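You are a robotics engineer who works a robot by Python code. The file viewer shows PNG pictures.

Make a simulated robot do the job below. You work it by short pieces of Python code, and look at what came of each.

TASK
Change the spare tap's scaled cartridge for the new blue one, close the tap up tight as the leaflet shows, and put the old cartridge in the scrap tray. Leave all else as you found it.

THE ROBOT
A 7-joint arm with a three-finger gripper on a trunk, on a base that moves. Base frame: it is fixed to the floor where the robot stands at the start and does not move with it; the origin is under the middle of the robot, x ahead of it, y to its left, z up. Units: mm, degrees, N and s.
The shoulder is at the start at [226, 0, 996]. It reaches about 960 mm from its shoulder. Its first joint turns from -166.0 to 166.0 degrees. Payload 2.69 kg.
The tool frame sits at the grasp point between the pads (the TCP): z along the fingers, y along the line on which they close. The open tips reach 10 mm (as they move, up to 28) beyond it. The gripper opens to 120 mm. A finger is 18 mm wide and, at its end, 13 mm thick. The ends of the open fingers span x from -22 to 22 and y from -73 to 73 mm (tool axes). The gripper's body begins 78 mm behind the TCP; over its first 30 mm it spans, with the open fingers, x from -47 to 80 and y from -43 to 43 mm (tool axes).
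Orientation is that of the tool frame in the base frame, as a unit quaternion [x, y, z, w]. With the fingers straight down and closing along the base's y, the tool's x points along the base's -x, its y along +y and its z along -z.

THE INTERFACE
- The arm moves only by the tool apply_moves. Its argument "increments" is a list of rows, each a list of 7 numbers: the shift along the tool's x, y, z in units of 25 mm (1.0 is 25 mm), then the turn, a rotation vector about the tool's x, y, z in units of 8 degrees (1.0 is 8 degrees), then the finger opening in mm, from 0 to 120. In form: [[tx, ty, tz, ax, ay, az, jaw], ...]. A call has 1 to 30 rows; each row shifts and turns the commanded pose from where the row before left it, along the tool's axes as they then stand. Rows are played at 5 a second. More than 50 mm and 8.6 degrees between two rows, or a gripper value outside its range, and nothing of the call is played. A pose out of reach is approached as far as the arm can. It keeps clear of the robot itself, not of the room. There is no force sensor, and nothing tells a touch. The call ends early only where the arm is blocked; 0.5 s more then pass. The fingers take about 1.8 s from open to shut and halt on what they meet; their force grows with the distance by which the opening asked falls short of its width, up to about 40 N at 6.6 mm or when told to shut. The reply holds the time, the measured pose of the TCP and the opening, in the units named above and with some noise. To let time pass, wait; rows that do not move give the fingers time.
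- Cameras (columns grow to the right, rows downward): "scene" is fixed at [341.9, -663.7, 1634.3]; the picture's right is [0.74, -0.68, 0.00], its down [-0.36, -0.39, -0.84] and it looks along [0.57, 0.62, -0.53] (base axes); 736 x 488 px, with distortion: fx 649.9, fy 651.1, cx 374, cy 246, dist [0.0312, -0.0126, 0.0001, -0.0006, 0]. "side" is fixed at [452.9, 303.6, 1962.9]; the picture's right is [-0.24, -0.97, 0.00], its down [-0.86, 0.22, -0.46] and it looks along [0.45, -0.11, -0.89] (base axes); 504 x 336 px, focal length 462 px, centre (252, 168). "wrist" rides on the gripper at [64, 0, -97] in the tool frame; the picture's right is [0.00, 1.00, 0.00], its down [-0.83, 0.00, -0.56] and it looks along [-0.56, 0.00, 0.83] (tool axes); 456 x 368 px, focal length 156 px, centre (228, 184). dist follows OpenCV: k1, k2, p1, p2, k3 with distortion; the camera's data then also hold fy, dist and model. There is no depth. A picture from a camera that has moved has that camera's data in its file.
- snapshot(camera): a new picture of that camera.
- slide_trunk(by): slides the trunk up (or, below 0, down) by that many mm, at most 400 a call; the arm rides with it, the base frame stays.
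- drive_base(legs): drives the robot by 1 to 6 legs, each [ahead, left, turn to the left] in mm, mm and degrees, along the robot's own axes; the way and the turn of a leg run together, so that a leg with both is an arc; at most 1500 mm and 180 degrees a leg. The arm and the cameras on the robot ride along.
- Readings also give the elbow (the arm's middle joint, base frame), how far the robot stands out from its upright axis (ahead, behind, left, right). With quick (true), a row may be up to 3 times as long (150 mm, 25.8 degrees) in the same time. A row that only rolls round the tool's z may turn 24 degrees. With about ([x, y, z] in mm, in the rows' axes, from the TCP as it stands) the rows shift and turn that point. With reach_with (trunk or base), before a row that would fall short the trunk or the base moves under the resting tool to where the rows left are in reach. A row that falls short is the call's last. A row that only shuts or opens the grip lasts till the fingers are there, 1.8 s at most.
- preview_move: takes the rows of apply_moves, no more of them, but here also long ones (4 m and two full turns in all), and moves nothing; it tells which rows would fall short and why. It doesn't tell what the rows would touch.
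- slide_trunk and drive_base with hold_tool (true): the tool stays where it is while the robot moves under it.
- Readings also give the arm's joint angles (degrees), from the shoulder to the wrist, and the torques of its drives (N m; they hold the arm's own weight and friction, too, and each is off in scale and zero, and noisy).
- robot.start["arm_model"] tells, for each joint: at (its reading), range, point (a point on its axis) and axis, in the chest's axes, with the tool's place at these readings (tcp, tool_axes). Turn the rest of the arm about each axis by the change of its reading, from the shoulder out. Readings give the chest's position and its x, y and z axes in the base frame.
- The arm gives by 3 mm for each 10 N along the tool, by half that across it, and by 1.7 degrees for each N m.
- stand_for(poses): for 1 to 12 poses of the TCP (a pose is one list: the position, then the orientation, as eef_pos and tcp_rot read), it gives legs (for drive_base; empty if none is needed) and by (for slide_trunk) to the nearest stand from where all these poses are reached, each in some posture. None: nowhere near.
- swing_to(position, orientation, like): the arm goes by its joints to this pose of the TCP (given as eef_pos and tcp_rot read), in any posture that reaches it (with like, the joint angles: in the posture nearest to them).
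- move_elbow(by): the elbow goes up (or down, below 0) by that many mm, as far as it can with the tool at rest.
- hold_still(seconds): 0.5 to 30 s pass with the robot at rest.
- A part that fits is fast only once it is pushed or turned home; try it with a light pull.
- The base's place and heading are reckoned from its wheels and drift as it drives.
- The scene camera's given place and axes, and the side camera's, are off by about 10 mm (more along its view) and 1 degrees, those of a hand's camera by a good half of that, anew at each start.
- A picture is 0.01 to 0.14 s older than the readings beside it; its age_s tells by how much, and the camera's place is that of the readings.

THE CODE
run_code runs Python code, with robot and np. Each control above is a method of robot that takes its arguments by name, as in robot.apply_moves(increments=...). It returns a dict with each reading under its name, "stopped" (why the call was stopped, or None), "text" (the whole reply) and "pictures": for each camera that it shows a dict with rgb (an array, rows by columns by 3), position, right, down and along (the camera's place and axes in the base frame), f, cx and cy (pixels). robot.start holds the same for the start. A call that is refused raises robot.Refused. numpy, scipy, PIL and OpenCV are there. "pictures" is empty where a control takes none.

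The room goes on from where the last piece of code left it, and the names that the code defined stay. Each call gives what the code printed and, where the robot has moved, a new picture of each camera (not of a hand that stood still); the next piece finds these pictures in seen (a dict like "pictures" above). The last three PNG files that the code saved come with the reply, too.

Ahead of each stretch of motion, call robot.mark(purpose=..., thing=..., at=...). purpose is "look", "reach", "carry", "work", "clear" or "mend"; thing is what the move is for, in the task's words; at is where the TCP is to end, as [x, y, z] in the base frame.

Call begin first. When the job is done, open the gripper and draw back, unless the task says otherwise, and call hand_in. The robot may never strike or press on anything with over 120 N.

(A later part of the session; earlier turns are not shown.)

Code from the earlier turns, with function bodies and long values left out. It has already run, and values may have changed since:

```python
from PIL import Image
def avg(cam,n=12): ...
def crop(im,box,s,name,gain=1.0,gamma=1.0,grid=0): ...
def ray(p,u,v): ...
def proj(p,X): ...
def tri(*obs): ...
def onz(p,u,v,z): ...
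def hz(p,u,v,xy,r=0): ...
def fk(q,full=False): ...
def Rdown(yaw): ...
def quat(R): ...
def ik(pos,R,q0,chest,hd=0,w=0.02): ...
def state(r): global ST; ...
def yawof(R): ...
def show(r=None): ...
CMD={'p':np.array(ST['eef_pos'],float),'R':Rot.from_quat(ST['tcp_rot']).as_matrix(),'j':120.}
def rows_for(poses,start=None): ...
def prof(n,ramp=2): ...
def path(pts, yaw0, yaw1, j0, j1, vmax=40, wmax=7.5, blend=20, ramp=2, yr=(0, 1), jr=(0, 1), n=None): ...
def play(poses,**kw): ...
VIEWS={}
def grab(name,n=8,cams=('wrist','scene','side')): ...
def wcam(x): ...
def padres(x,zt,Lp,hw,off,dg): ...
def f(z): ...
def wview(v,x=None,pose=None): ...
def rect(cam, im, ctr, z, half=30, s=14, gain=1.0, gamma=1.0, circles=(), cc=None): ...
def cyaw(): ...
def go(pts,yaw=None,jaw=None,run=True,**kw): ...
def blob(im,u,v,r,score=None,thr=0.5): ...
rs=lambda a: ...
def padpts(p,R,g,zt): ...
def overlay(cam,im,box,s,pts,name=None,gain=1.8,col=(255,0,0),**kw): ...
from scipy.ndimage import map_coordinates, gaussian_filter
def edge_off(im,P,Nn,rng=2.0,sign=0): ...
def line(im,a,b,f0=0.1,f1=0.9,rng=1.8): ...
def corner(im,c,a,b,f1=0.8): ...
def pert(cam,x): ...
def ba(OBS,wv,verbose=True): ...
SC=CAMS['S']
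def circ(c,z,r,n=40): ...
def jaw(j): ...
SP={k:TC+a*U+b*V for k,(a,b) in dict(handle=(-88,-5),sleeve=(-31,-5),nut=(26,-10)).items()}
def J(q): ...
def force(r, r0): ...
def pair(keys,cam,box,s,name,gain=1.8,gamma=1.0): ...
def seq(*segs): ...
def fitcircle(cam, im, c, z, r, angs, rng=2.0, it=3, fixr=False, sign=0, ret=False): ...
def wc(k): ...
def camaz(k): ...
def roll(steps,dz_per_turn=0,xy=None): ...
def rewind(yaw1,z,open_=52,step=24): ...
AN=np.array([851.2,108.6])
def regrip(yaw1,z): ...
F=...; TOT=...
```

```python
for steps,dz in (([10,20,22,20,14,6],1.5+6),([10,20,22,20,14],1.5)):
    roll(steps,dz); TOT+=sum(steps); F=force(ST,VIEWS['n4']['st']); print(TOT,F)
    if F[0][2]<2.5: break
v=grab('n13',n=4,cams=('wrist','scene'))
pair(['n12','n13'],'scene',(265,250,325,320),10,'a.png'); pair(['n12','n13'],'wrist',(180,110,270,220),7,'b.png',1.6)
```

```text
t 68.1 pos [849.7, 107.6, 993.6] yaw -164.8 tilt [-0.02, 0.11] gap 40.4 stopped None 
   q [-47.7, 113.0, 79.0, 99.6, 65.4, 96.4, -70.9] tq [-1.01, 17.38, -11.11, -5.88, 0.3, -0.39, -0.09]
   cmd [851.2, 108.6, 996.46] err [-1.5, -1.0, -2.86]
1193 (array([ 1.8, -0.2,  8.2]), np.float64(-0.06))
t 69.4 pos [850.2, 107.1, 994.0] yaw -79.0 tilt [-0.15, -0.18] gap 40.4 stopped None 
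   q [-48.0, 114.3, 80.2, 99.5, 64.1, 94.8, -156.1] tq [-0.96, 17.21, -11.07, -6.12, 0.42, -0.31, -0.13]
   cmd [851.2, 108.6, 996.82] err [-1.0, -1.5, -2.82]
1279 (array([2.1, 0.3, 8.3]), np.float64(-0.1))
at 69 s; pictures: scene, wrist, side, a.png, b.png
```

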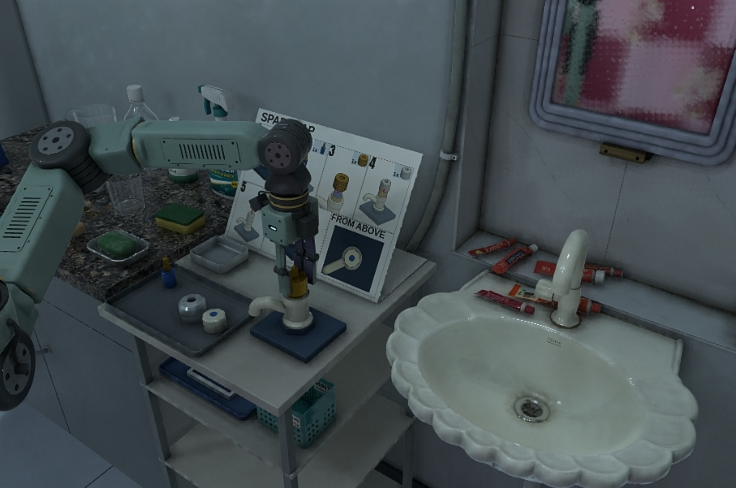

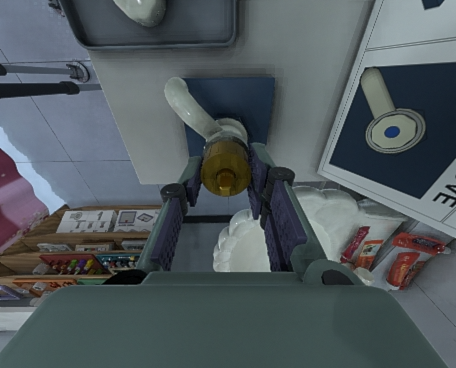

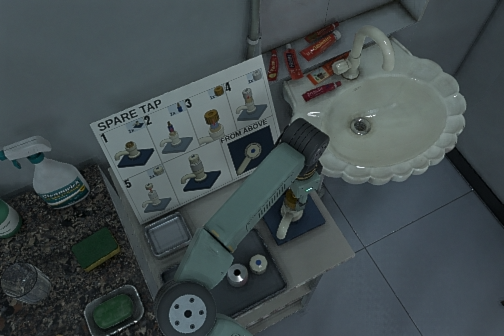

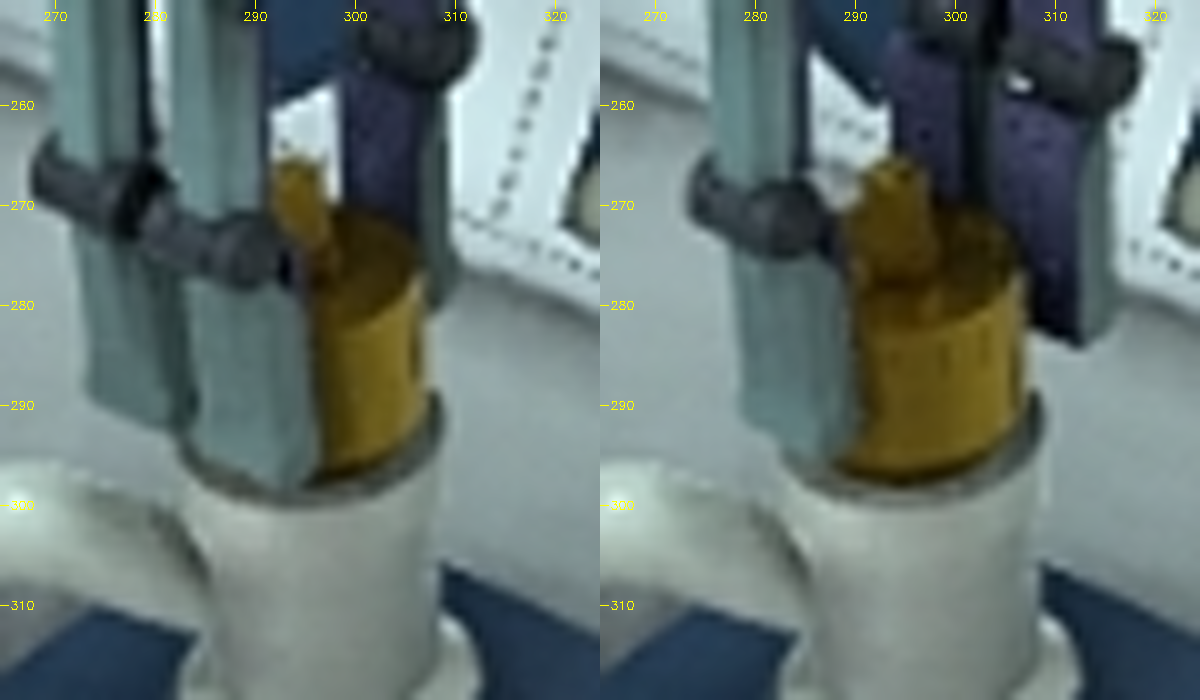

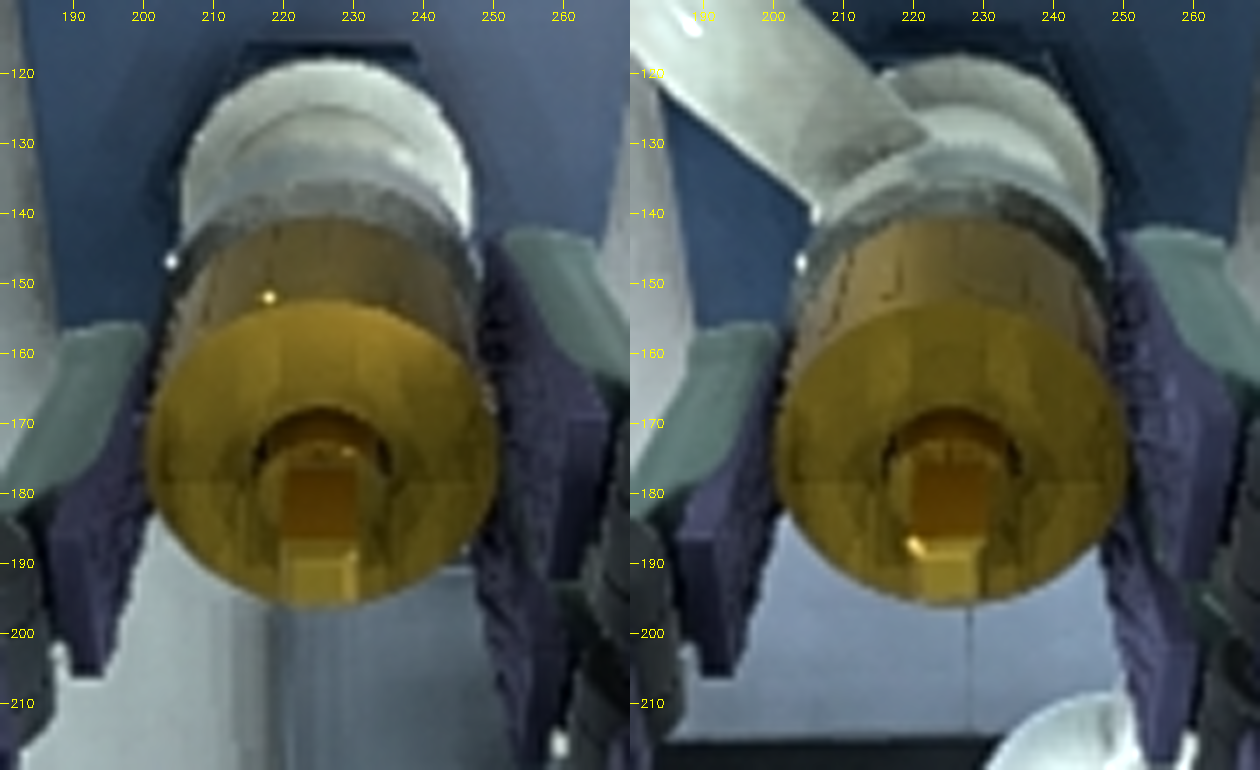

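```python
tot=dict(s4=0,n3=40,n4=141,n5=319,n7=460,n8=640,n10=960,n12=1101,n13=1279)
for k,t in tot.items():
    im=VIEWS[k]['scene']['rgb']; out=[]
    for u in (297,299,301):
        if k=='n3' and u>297: u-=8
        col=im[270:304,u]; y=(col[:,0]+col[:,1])/2-col[:,2]; 
        # lower edge of the brass, and the top's near edge
        yy=np.interp(np.arange(0,33,0.05),np.arange(34),y); m=np.median(y[17:24]); i=np.where(yy>m/2)[0][-1]
        g=np.gradient(gaussian_filter(np.interp(np.arange(0,33,0.05),np.arange(34),col[:,0]),10)); j=180+np.argmax(g[180:330])
        out.append((round(270+i*0.05,2),round(270+j*0.05,2)))
    print(k,t,out)
Image.fromarray(np.hstack([crop(VIEWS[k]['scene']['rgb'],(280,262,312,304),10,None,2.0,grid=5) for k in ('n5','n8','n10','n13')])).save('a.png')
Image.fromarray(np.hstack([crop(VIEWS[k]['wrist']['rgb'],(208,160,242,204),10,None,2.0,grid=5) for k in ('n5','n8','n10','n13')])).save('b.png')
```

```text
s4 0 [(np.float64(298.2), np.float64(280.7)), (np.float64(297.75), np.float64(279.5)), (np.float64(297.0), np.float64(283.3))]
n3 40 [(np.float64(298.65), np.float64(282.05)), (np.float64(298.15), np.float64(285.5)), (np.float64(298.4), np.float64(285.5))]
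n4 141 [(np.float64(295.8), np.float64(280.6)), (np.float64(297.45), np.float64(284.4)), (np.float64(297.0), np.float64(283.5))]
n5 319 [(np.float64(297.7), np.float64(280.85)), (np.float64(297.4), np.float64(283.65)), (np.float64(296.75), np.float64(283.2))]
n7 460 [(np.float64(296.9), np.float64(279.8)), (np.float64(297.15), np.float64(283.55)), (np.float64(296.55), np.float64(282.75))]
n8 640 [(np.float64(297.6), np.float64(283.6)), (np.float64(296.95), np.float64(283.15)), (np.float64(296.25), np.float64(282.5))]
n10 960 [(np.float64(297.05), np.float64(279.2)), (np.float64(296.65), np.float64(282.6)), (np.float64(296.0), np.float64(282.25))]
n12 1101 [(np.float64(297.4), np.float64(279.0)), (np.float64(296.65), np.float64(282.35)), (np.float64(295.95), np.float64(281.65))]
n13 1279 [(np.float64(296.9), np.float64(279.2)), (np.float64(296.5), np.float64(281.85)), (np.float64(295.85), np.float64(281.4))]
at 69 s; pictures: a.png, b.png
```

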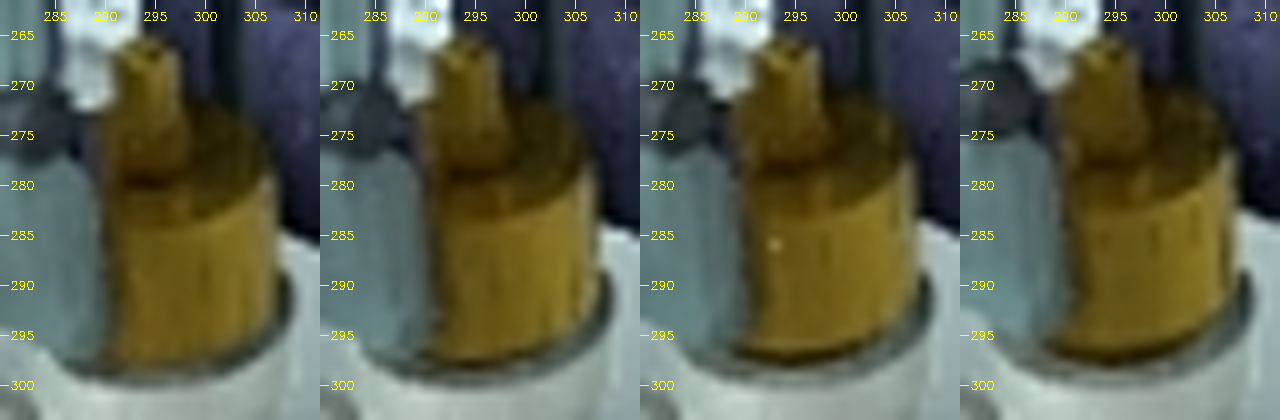

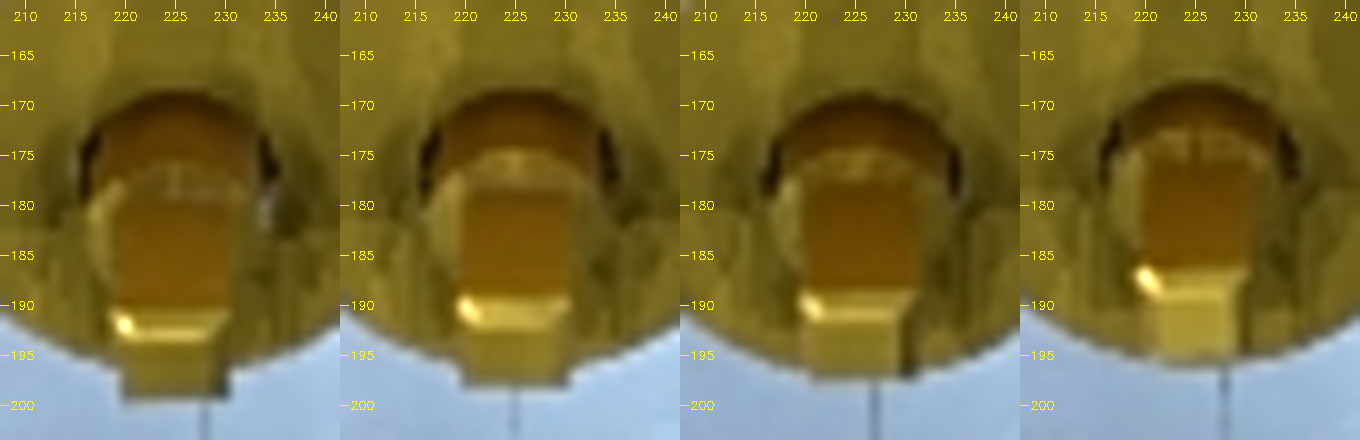

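```python
regrip(-38,992.0)
v=grab('n14',n=4,cams=('wrist','scene')); z0=ST['eef_pos'][2]-CMD['p'][2]
for steps,dz in (([8,16,22,22,22,22,19,10],1.3+(2.2+z0)*360/141),([10,20,22,20,14,6],1.3),([10,20,22,20,14],1.3)):
    roll(steps,dz); TOT+=sum(steps); F=force(ST,VIEWS['n4']['st']); print(TOT,F)
    if F[0][2]<2.5: break
v=grab('n15',n=4,cams=('wrist','scene'))
pair(['n13','n15'],'scene',(265,250,325,320),10,'a.png'); pair(['n14','n15'],'wrist',(180,110,270,220),7,'b.png',1.6)
```

```text
t 70.1 pos [852.4, 109.0, 997.5] yaw -78.9 tilt [-0.15, -0.18] gap 51.6 stopped None 
   q [-48.1, 114.6, 80.0, 99.2, 63.9, 95.0, -155.8] tq [-0.23, 14.36, -8.17, -3.94, -0.04, 0.07, -0.01]
   cmd [851.2, 108.6, 996.82] err [1.2, 0.4, 0.68]
t 73.4 pos [851.3, 107.9, 993.3] yaw -38.2 tilt [-0.0, -0.36] gap 51.6 stopped None 
   q [-45.5, 104.5, 72.4, 99.5, 72.0, 104.1, 159.3] tq [0.06, 15.35, -8.71, -2.86, 0.1, 0.1, -0.06]
   cmd [851.2, 108.6, 992.0] err [0.1, -0.7, 1.3]
t 74.3 pos [851.5, 108.0, 993.3] yaw -38.3 tilt [0.15, 0.07] gap 40.7 stopped None 
   q [-45.5, 104.6, 72.5, 99.7, 72.3, 104.1, 159.3] tq [-0.34, 15.31, -8.67, -2.57, -0.03, -0.03, -0.06]
   cmd [851.2, 108.6, 992.0] err [0.3, -0.6, 1.3]
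grip force (array([-0.2, -0.4, -0.3]), np.float64(0.0))
t 76.3 pos [851.5, 108.8, 993.3] yaw 103.2 tilt [-0.18, 0.14] gap 40.7 stopped None 
   q [-47.5, 112.3, 78.8, 99.5, 65.9, 96.8, 20.8] tq [0.41, 16.98, -11.33, -4.48, -0.62, -0.56, -0.05]
   cmd [851.2, 108.6, 996.01] err [0.3, 0.2, -2.71]
1420 (array([-1. , -3. ,  7.2]), np.float64(-0.02))
t 77.9 pos [852.2, 108.4, 995.9] yaw -164.9 tilt [-0.1, -0.13] gap 40.7 stopped None 
   q [-47.8, 113.5, 79.1, 99.3, 64.8, 96.0, -70.6] tq [-0.65, 15.38, -8.66, -3.76, -0.01, -0.16, -0.08]
   cmd [851.2, 108.6, 996.34] err [1.0, -0.2, -0.44]
1512 (array([-0.1, -0.4,  0.7]), np.float64(-0.05))
at 78 s; pictures: scene, wrist, side, a.png, b.png
```

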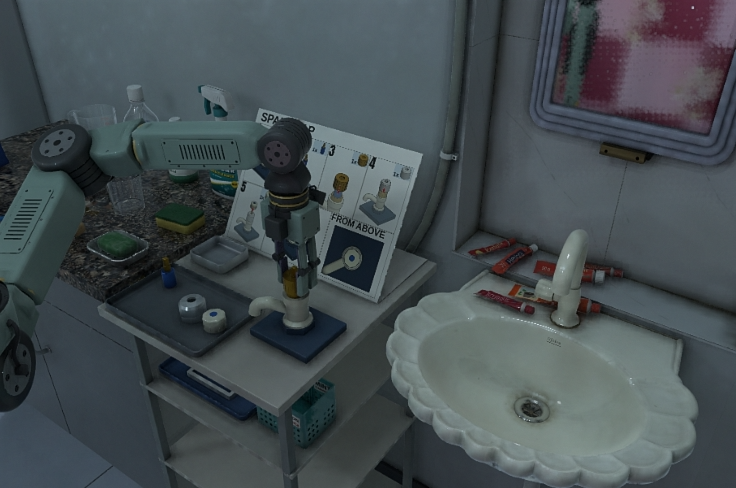

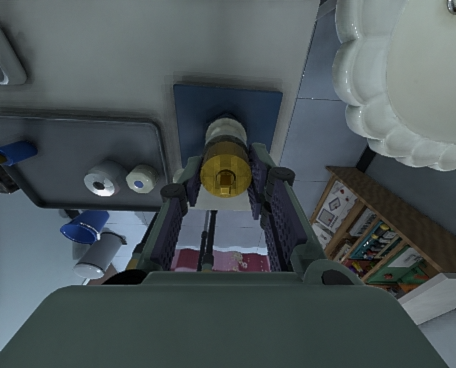

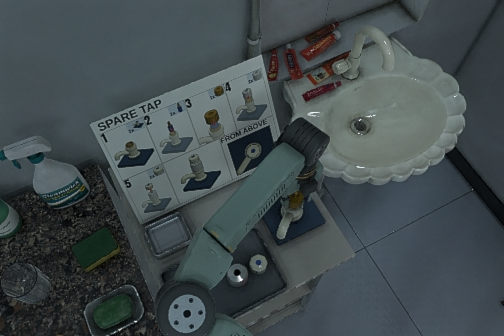

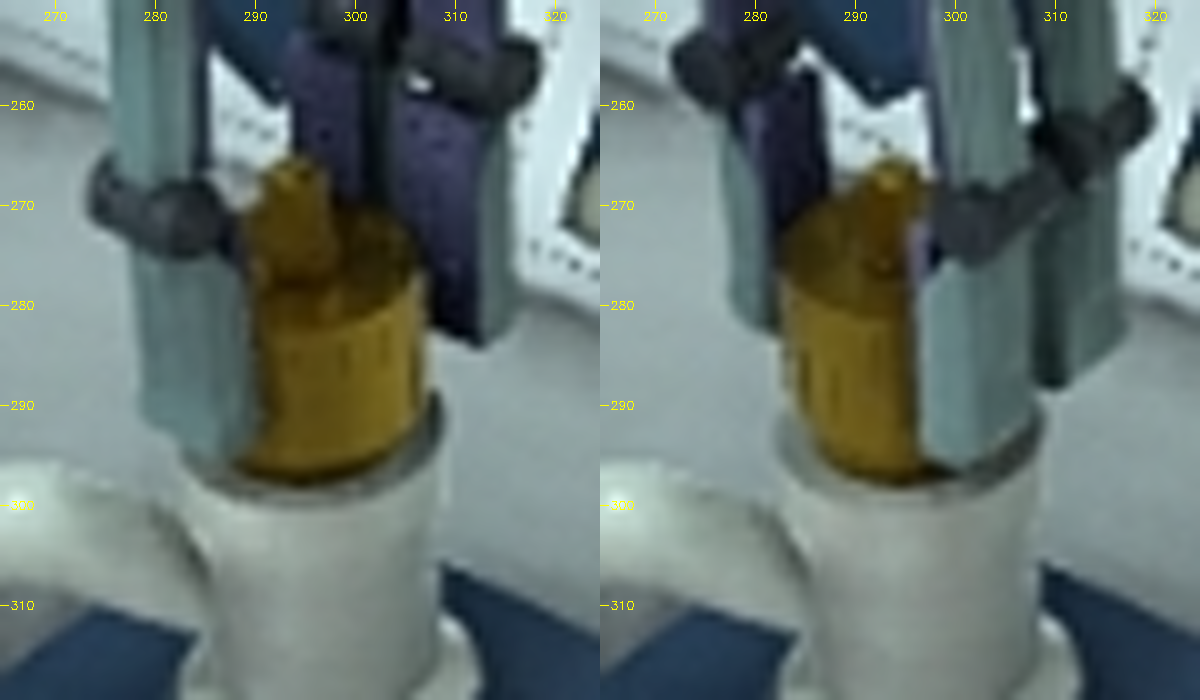

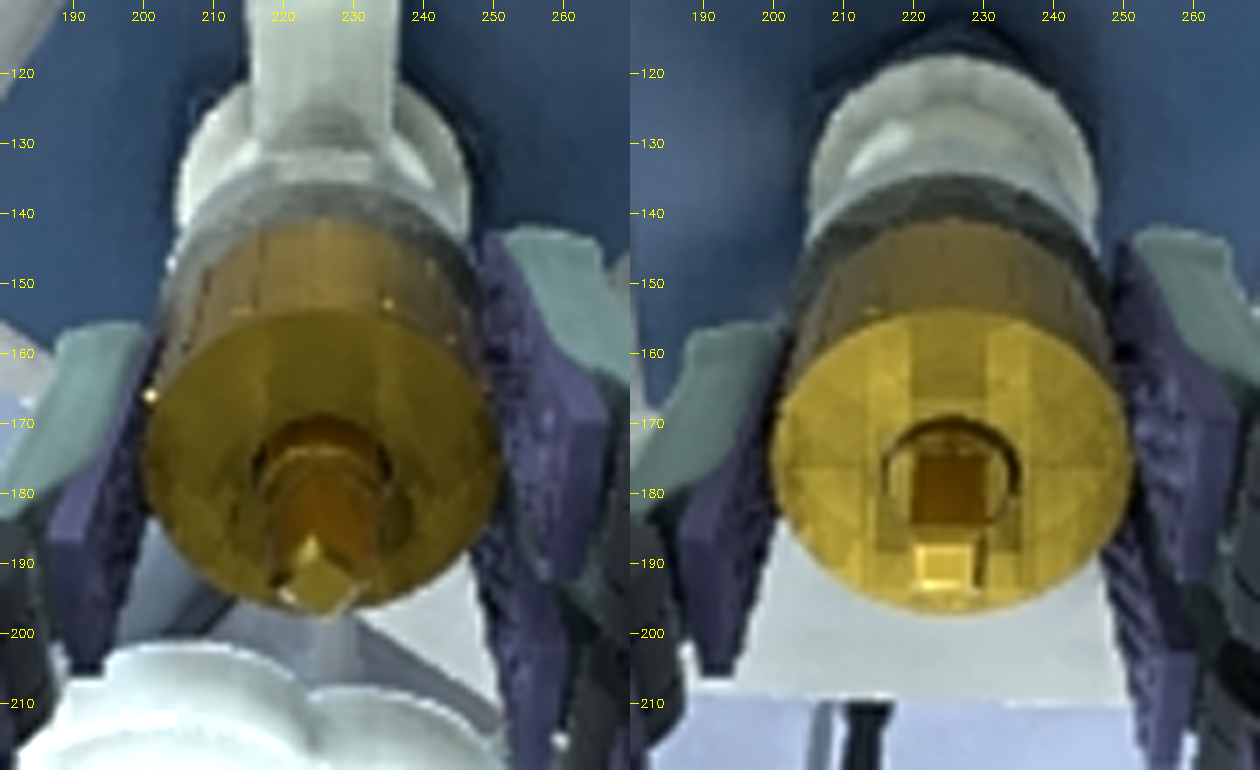

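```python
robot.mark(purpose='carry',thing='brass nut',at=[*SP['nut'],900])
go([(*AN,1030)],vmax=9,ramp=2); print(force(ST,VIEWS['n4']['st']))
v=grab('n16',n=4,cams=('wrist','scene'))
crop(v['scene']['rgb'],(260,235,330,320),11,'a.png',1.9,grid=10); crop(v['wrist']['rgb'],(180,100,270,220),7,'b.png',1.6,grid=10)
```

```text
t 79.3 pos [852.3, 108.2, 1029.4] yaw -165.1 tilt [0.03, -0.23] gap 40.7 stopped None 
   q [-47.3, 115.8, 76.9, 96.0, 62.5, 98.9, -69.2] tq [-0.04, 15.08, -8.43, -4.57, -0.05, 0.03, -0.02]
   cmd [851.2, 108.6, 1030.0] err [1.1, -0.4, -0.6]
(array([-0.3, -0.1,  1. ]), np.float64(0.01))
at 79 s; pictures: scene, wrist, side, a.png, b.png
```

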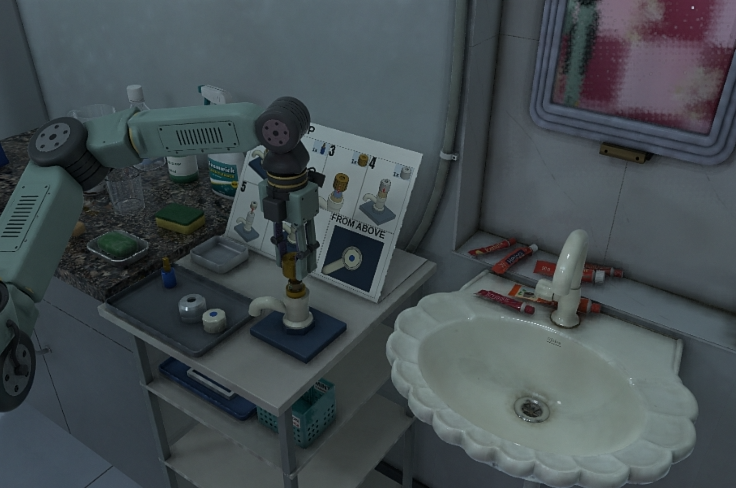

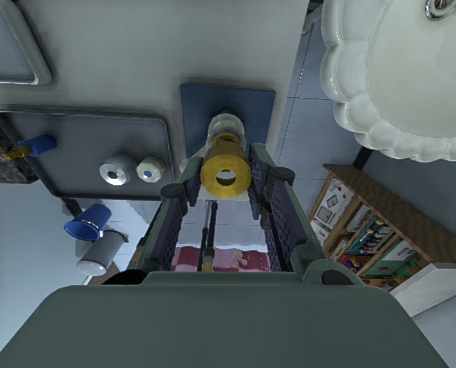

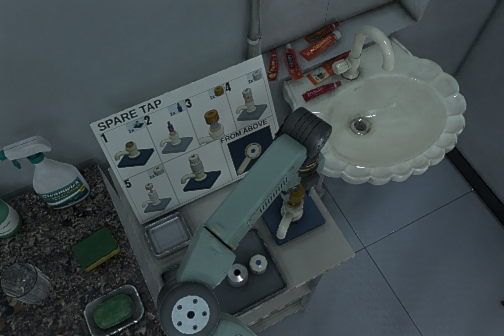

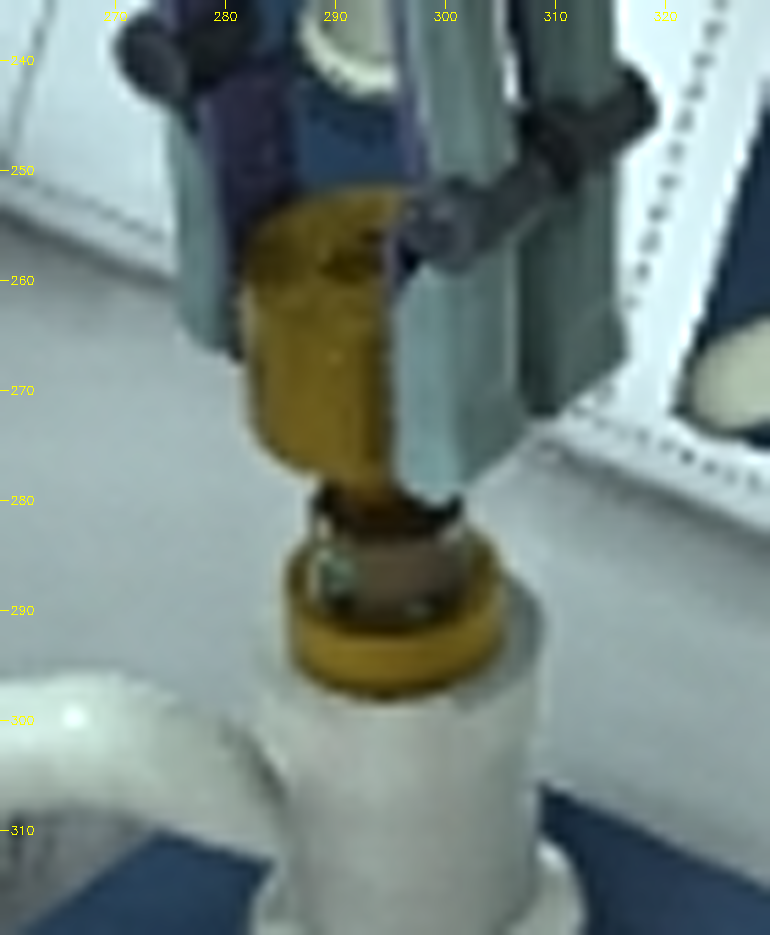

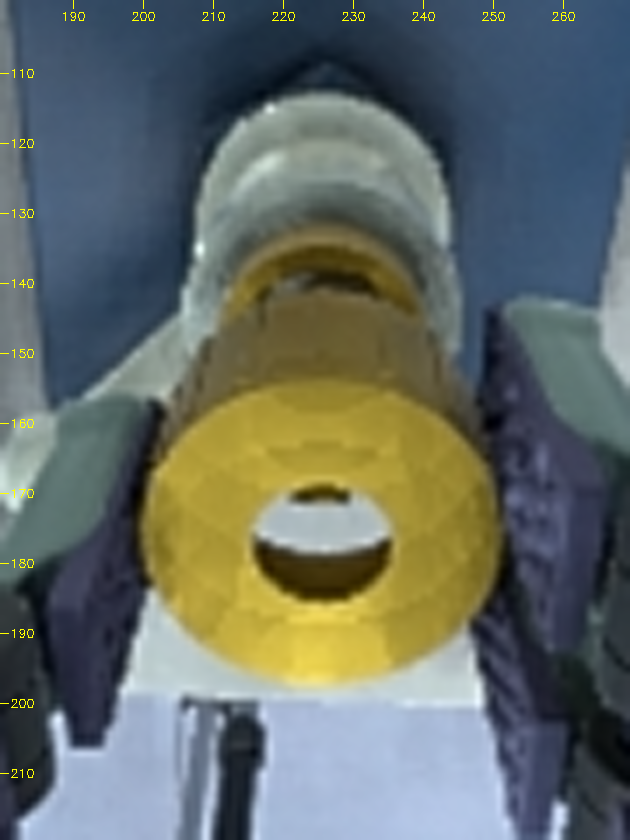

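```python
pl=path([CMD['p'],(*AN,1088),(*SP['nut'],1050),(*SP['nut'],907)],cyaw(),283,0,0,blend=40,vmax=34,wmax=8.3,ramp=2,yr=(0.08,0.8))
pl+=[(np.array([*SP['nut'],z]),Rdown(283),0) for z in (902.5,899.7)]
print(len(pl),robot.preview_move(increments=rows_for(pl))['text'])
play(pl); CMD['yaw']=283; v=grab('n17',n=8)
crop(v['wrist']['rgb'],(190,10,380,220),5,'a.png',1.6,grid=10)
crop(v['scene']['rgb'],(130,230,330,365),6,'b.png',1.9,grid=10)
crop(v['scene']['rgb'],(270,255,320,315),16,'c.png',1.9,grid=5)
```

```text
19 every row is in reach
t 83.6 pos [715.1, 331.0, 899.7] yaw -77.1 tilt [0.02, -0.16] gap 40.7 stopped None 
   q [-91.7, 104.3, 79.6, 125.9, 72.3, 89.7, -138.7] tq [-0.32, 13.01, -8.48, -2.86, 0.0, -0.06, -0.1]
   cmd [714.05, 330.36, 899.7] err [1.05, 0.64, 0.0]
at 84 s; pictures: scene, wrist, side, a.png, b.png, c.png
```

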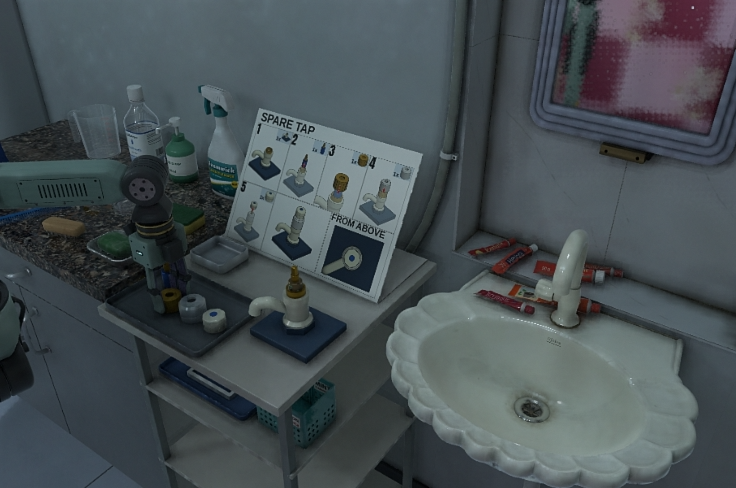

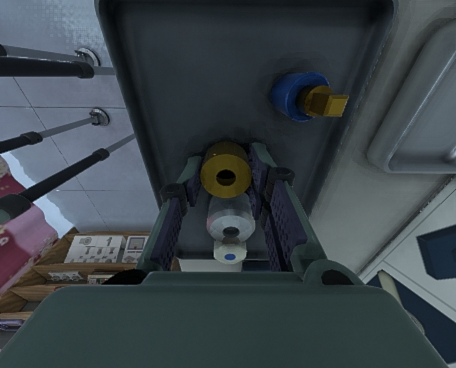

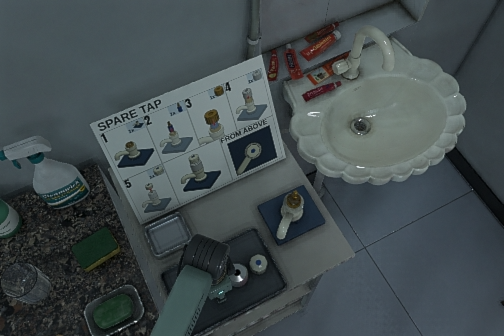

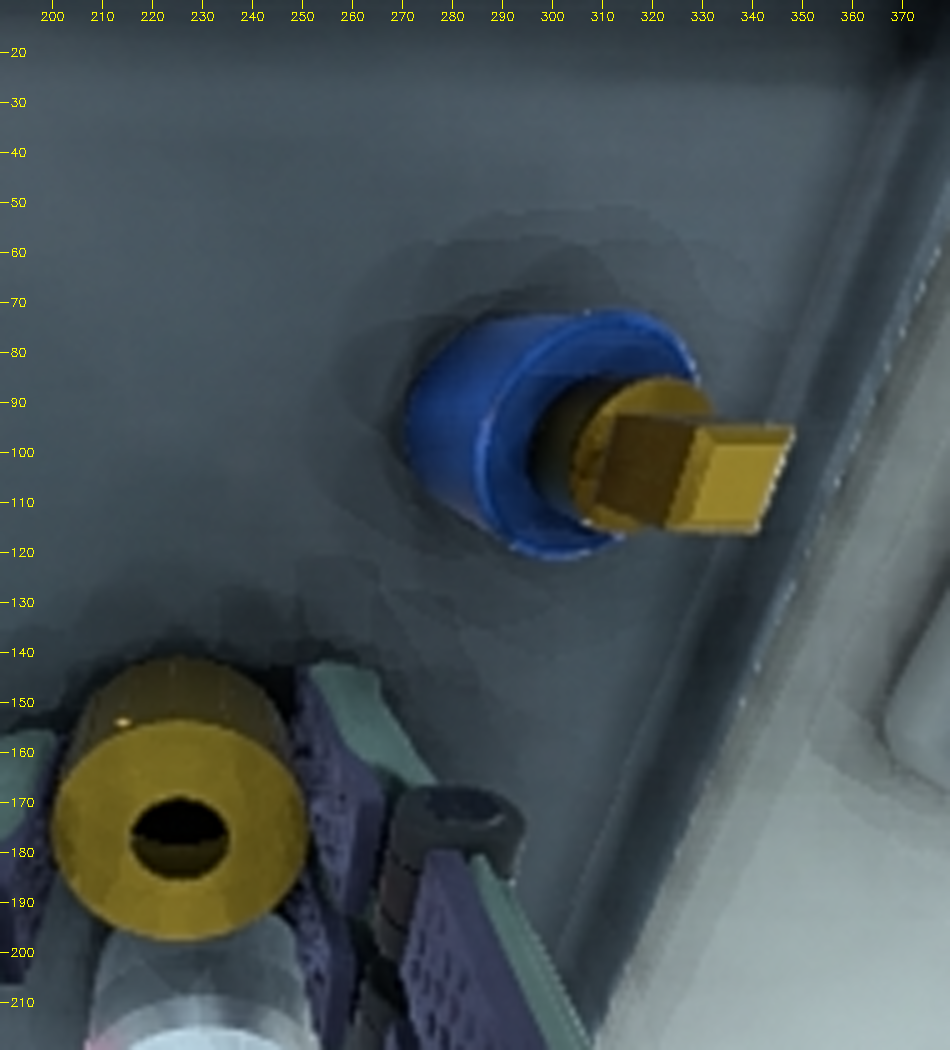

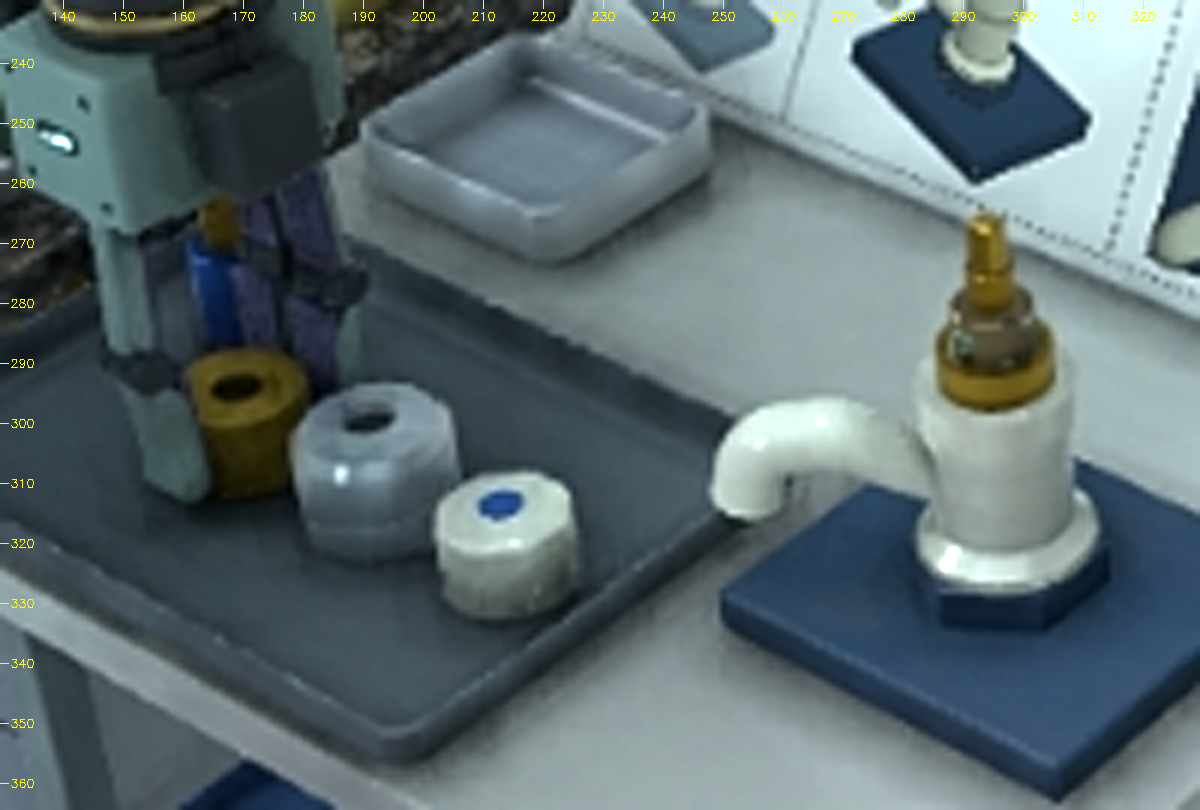

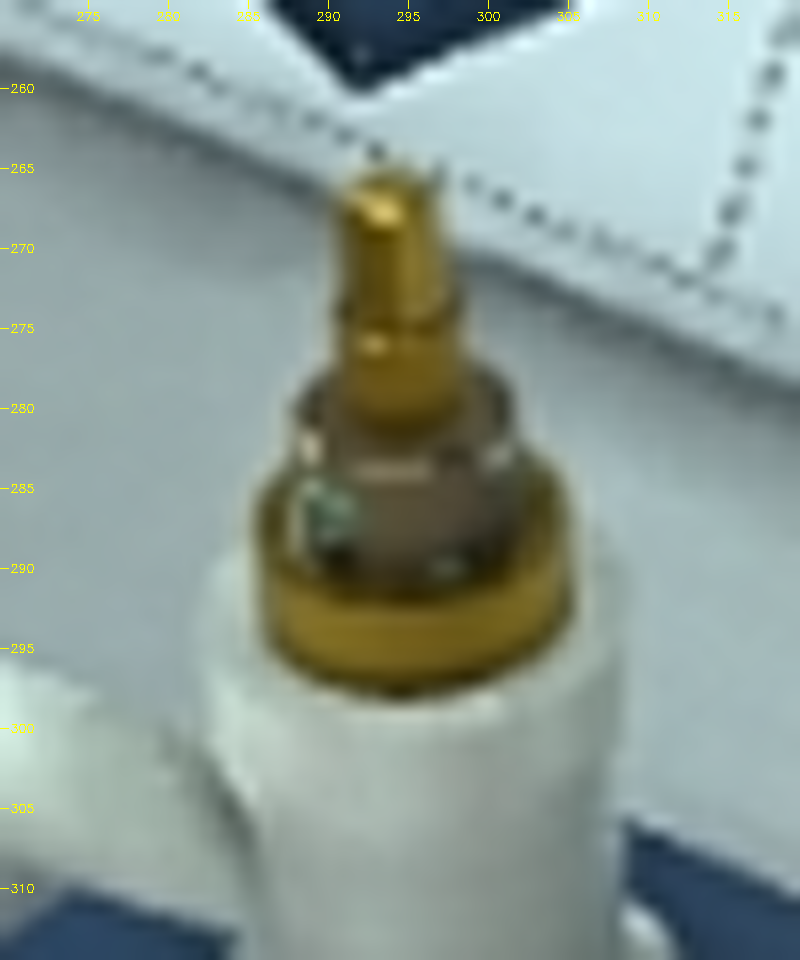

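```python
AT=np.array([851.2,108.4])
print('neck top',hz(SC,295,292.6,AT,17),'neck base',hz(SC,295,298,AT,17),'cart top',hz(SC,294.7,283.8,AT,12),'round top',hz(SC,294,276,AT,6.3))
c=wc('n17'); im=VIEWS['n17']['wrist']['rgb']
print('tip',tri((c,336.6,105.3),(SC,164.8,258)))
for z in (896,899,902): print(z,fitcircle(c,im,onz(c,308,96.5,z),z,12,np.r_[70:320:5],rng=3))
for z in (864.5,): print(z,fitcircle(c,im,onz(c,288,94,z),z,12,np.r_[150:250:4],rng=3,fixr=True))
for z in (925,927,929): print(z,[onz(c,*uv,z)[:2] for uv in [(329.3,94.3),(348.6,94.8),(341.2,116.4),(322.8,116)]])
play([(np.array([*SP['nut'],898.8]),Rdown(283),0)]); v=grab('n18',n=3,cams=('wrist',))
robot.mark(purpose='clear',thing='brass nut',at=[*SP['nut'],960])
jaw(56); print(force(VIEWS['n18']['st'],ST)); v=grab('n19',n=4,cams=('wrist',))
robot.mark(purpose='reach',thing='old cartridge',at=[*AT,994])
pl=go([(*SP['nut'],1050),(*AT,1068),(*AT,995)],yaw=238,jaw=42,blend=45,vmax=34,ramp=3,jr=(0.25,0.6),yr=(0.25,0.85),run=False)
print(len(pl),robot.preview_move(increments=rows_for(pl))['text'])
play(pl); CMD['yaw']=238
v=grab('c1',n=6)
crop(v['wrist']['rgb'],(170,110,286,230),8,'a.png',1.6,grid=10)
crop(v['scene']['rgb'],(260,240,330,320),11,'b.png',1.9,grid=10)
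```

```text
neck top 963.2895068669319 neck base 951.6572354475074 cart top 978.4313262226678 round top 990.9262120517253
tip (array([747.07, 397.29, 926.58]), [0.9, 0.9])
896 (array([748.86, 397.86,  12.52]), 0.2968008373036511)
899 (array([747.46, 397.77,  12.17]), 0.2862909989485418)
902 (array([746.06, 397.68,  11.81]), 0.30461040183940213)
864.5 (array([746.16, 397.42,  12.  ]), 0.35827977373085196)
925 [array([743.56, 400.38]), array([751.73, 402.18]), array([754.09, 393.86]), array([745.75, 392.01])]
927 [array([742.41, 400.23]), array([750.37, 401.99]), array([752.67, 393.89]), array([744.55, 392.08])]
929 [array([741.26, 400.08]), array([749.01, 401.79]), array([751.24, 393.91]), array([743.34, 392.15])]
t 83.8 pos [715.1, 330.9, 899.7] yaw -77.1 tilt [0.02, -0.16] gap 40.7 stopped None 
   q [-91.7, 104.3, 79.6, 125.9, 72.3, 89.7, -138.7] tq [0.02, 12.46, -7.88, -3.07, 0.14, -0.09, -0.06]
   cmd [714.05, 330.36, 898.8] err [1.05, 0.54, 0.9]
t 84.6 pos [713.8, 330.3, 898.1] yaw -77.1 tilt [0.02, -0.16] gap 55.6 stopped None 
   q [-91.6, 104.3, 79.8, 125.9, 72.4, 89.6, -138.7] tq [-0.45, 12.64, -7.99, -2.98, 0.04, -0.03, -0.07]
   cmd [714.05, 330.36, 898.8] err [-0.25, -0.06, -0.7]
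(array([ 0.6,  0. , -0.7]), np.float64(0.01))
17 every row is in reach
t 88.4 pos [850.2, 107.9, 994.4] yaw -121.8 tilt [-0.01, 0.26] gap 42.0 stopped None 
   q [-47.0, 110.9, 77.5, 99.3, 67.2, 98.4, -114.7] tq [-0.76, 14.88, -8.75, -3.31, 0.06, -0.11, -0.09]
   cmd [851.2, 108.4, 995.0] err [-1.0, -0.5, -0.6]
at 88 s; pictures: scene, wrist, side, a.png, b.png
```

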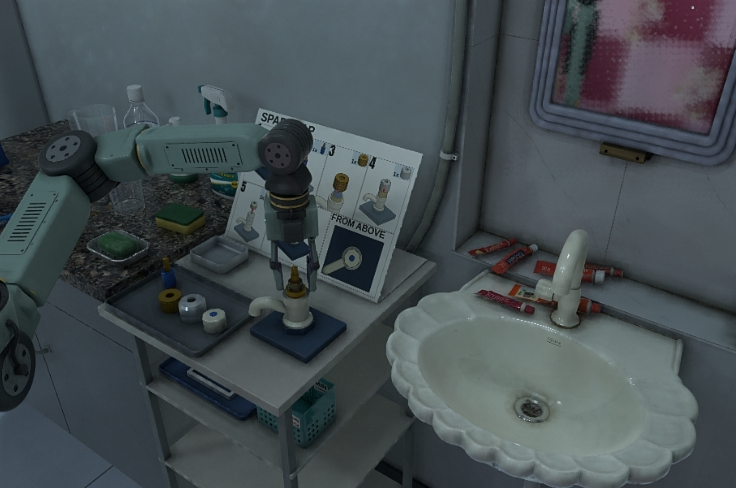

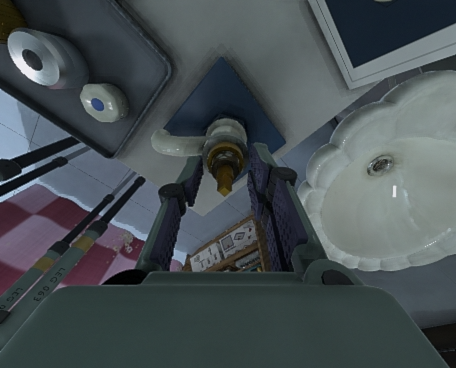

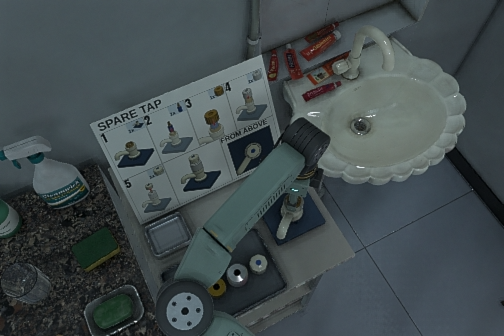

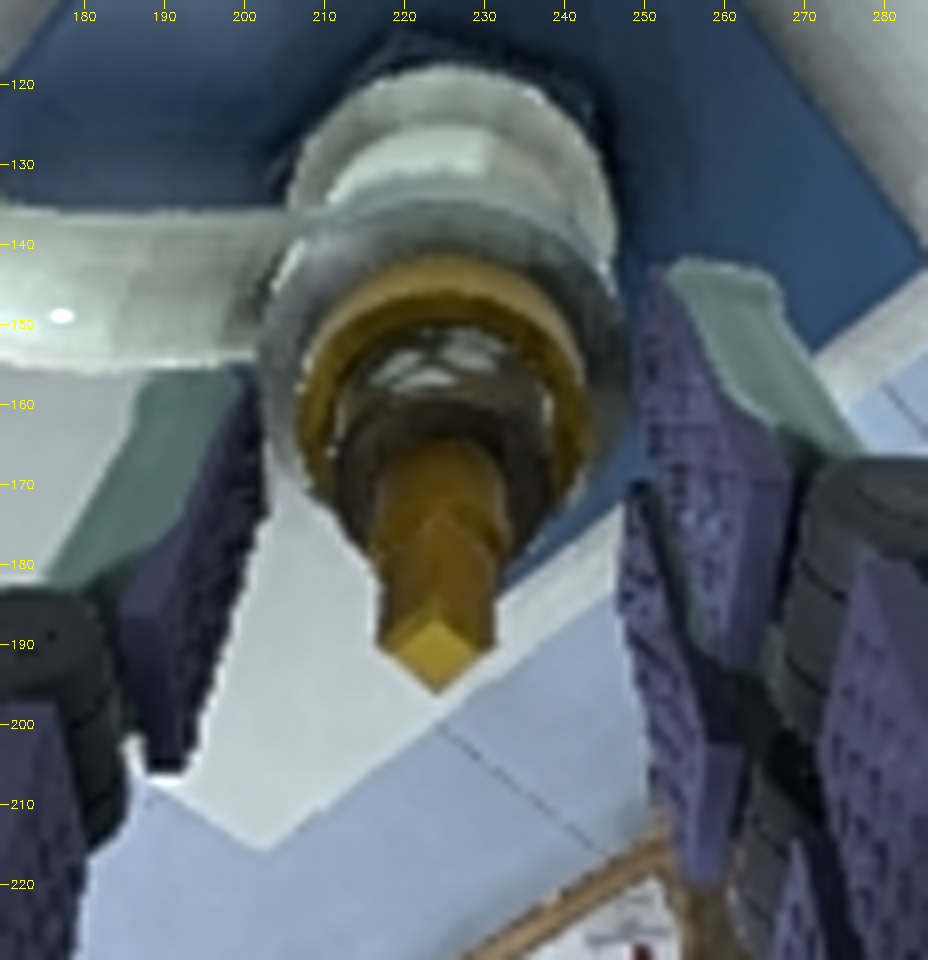

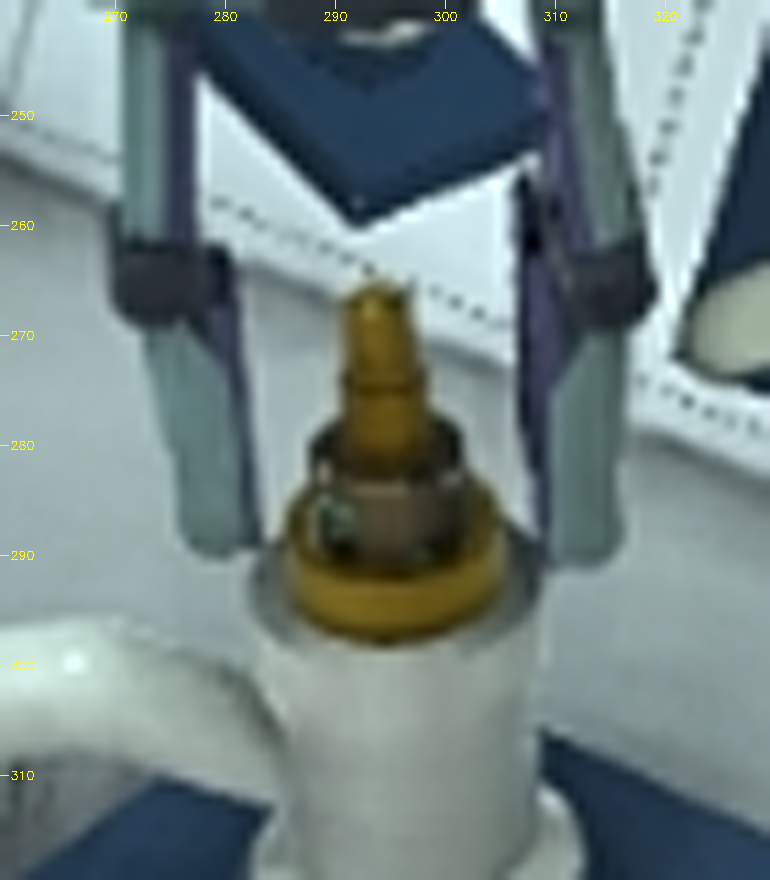

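```python
REF=dict(ST)
jaw(0); print(force(ST,REF)); v=grab('c2',n=6,cams=('wrist','scene'))
robot.mark(purpose='work',thing='old cartridge',at=[*AT,1030])
go([(*AT,1007)],vmax=3.5,ramp=1); print(force(ST,REF))
v=grab('c3',n=6,cams=('wrist','scene'))
pair(['c2','c3'],'scene',(265,245,325,320),10,'a.png'); pair(['c2','c3'],'wrist',(180,110,270,220),7,'b.png',1.6)
```

```text
t 89.4 pos [852.0, 107.3, 995.7] yaw -121.9 tilt [-0.1, -0.06] gap 24.5 stopped None 
   q [-47.0, 110.9, 77.3, 99.3, 67.1, 98.4, -114.7] tq [-0.99, 14.4, -8.17, -4.01, 0.38, -0.01, -0.06]
   cmd [851.2, 108.4, 995.0] err [0.8, -1.1, 0.7]
(array([ 1.1,  1. , -0.9]), np.float64(0.03))
t 90.7 pos [851.2, 106.8, 1007.3] yaw -121.9 tilt [0.0, 0.0] gap 24.5 stopped None 
   q [-46.9, 111.7, 76.6, 98.3, 66.3, 99.3, -114.4] tq [-0.97, 15.4, -8.57, -3.64, 0.28, 0.08, -0.11]
   cmd [851.2, 108.4, 1007.0] err [0.0, -1.6, 0.3]
(array([0.3, 1.1, 0.6]), np.float64(-0.02))
at 91 s; pictures: scene, wrist, side, a.png, b.png
```

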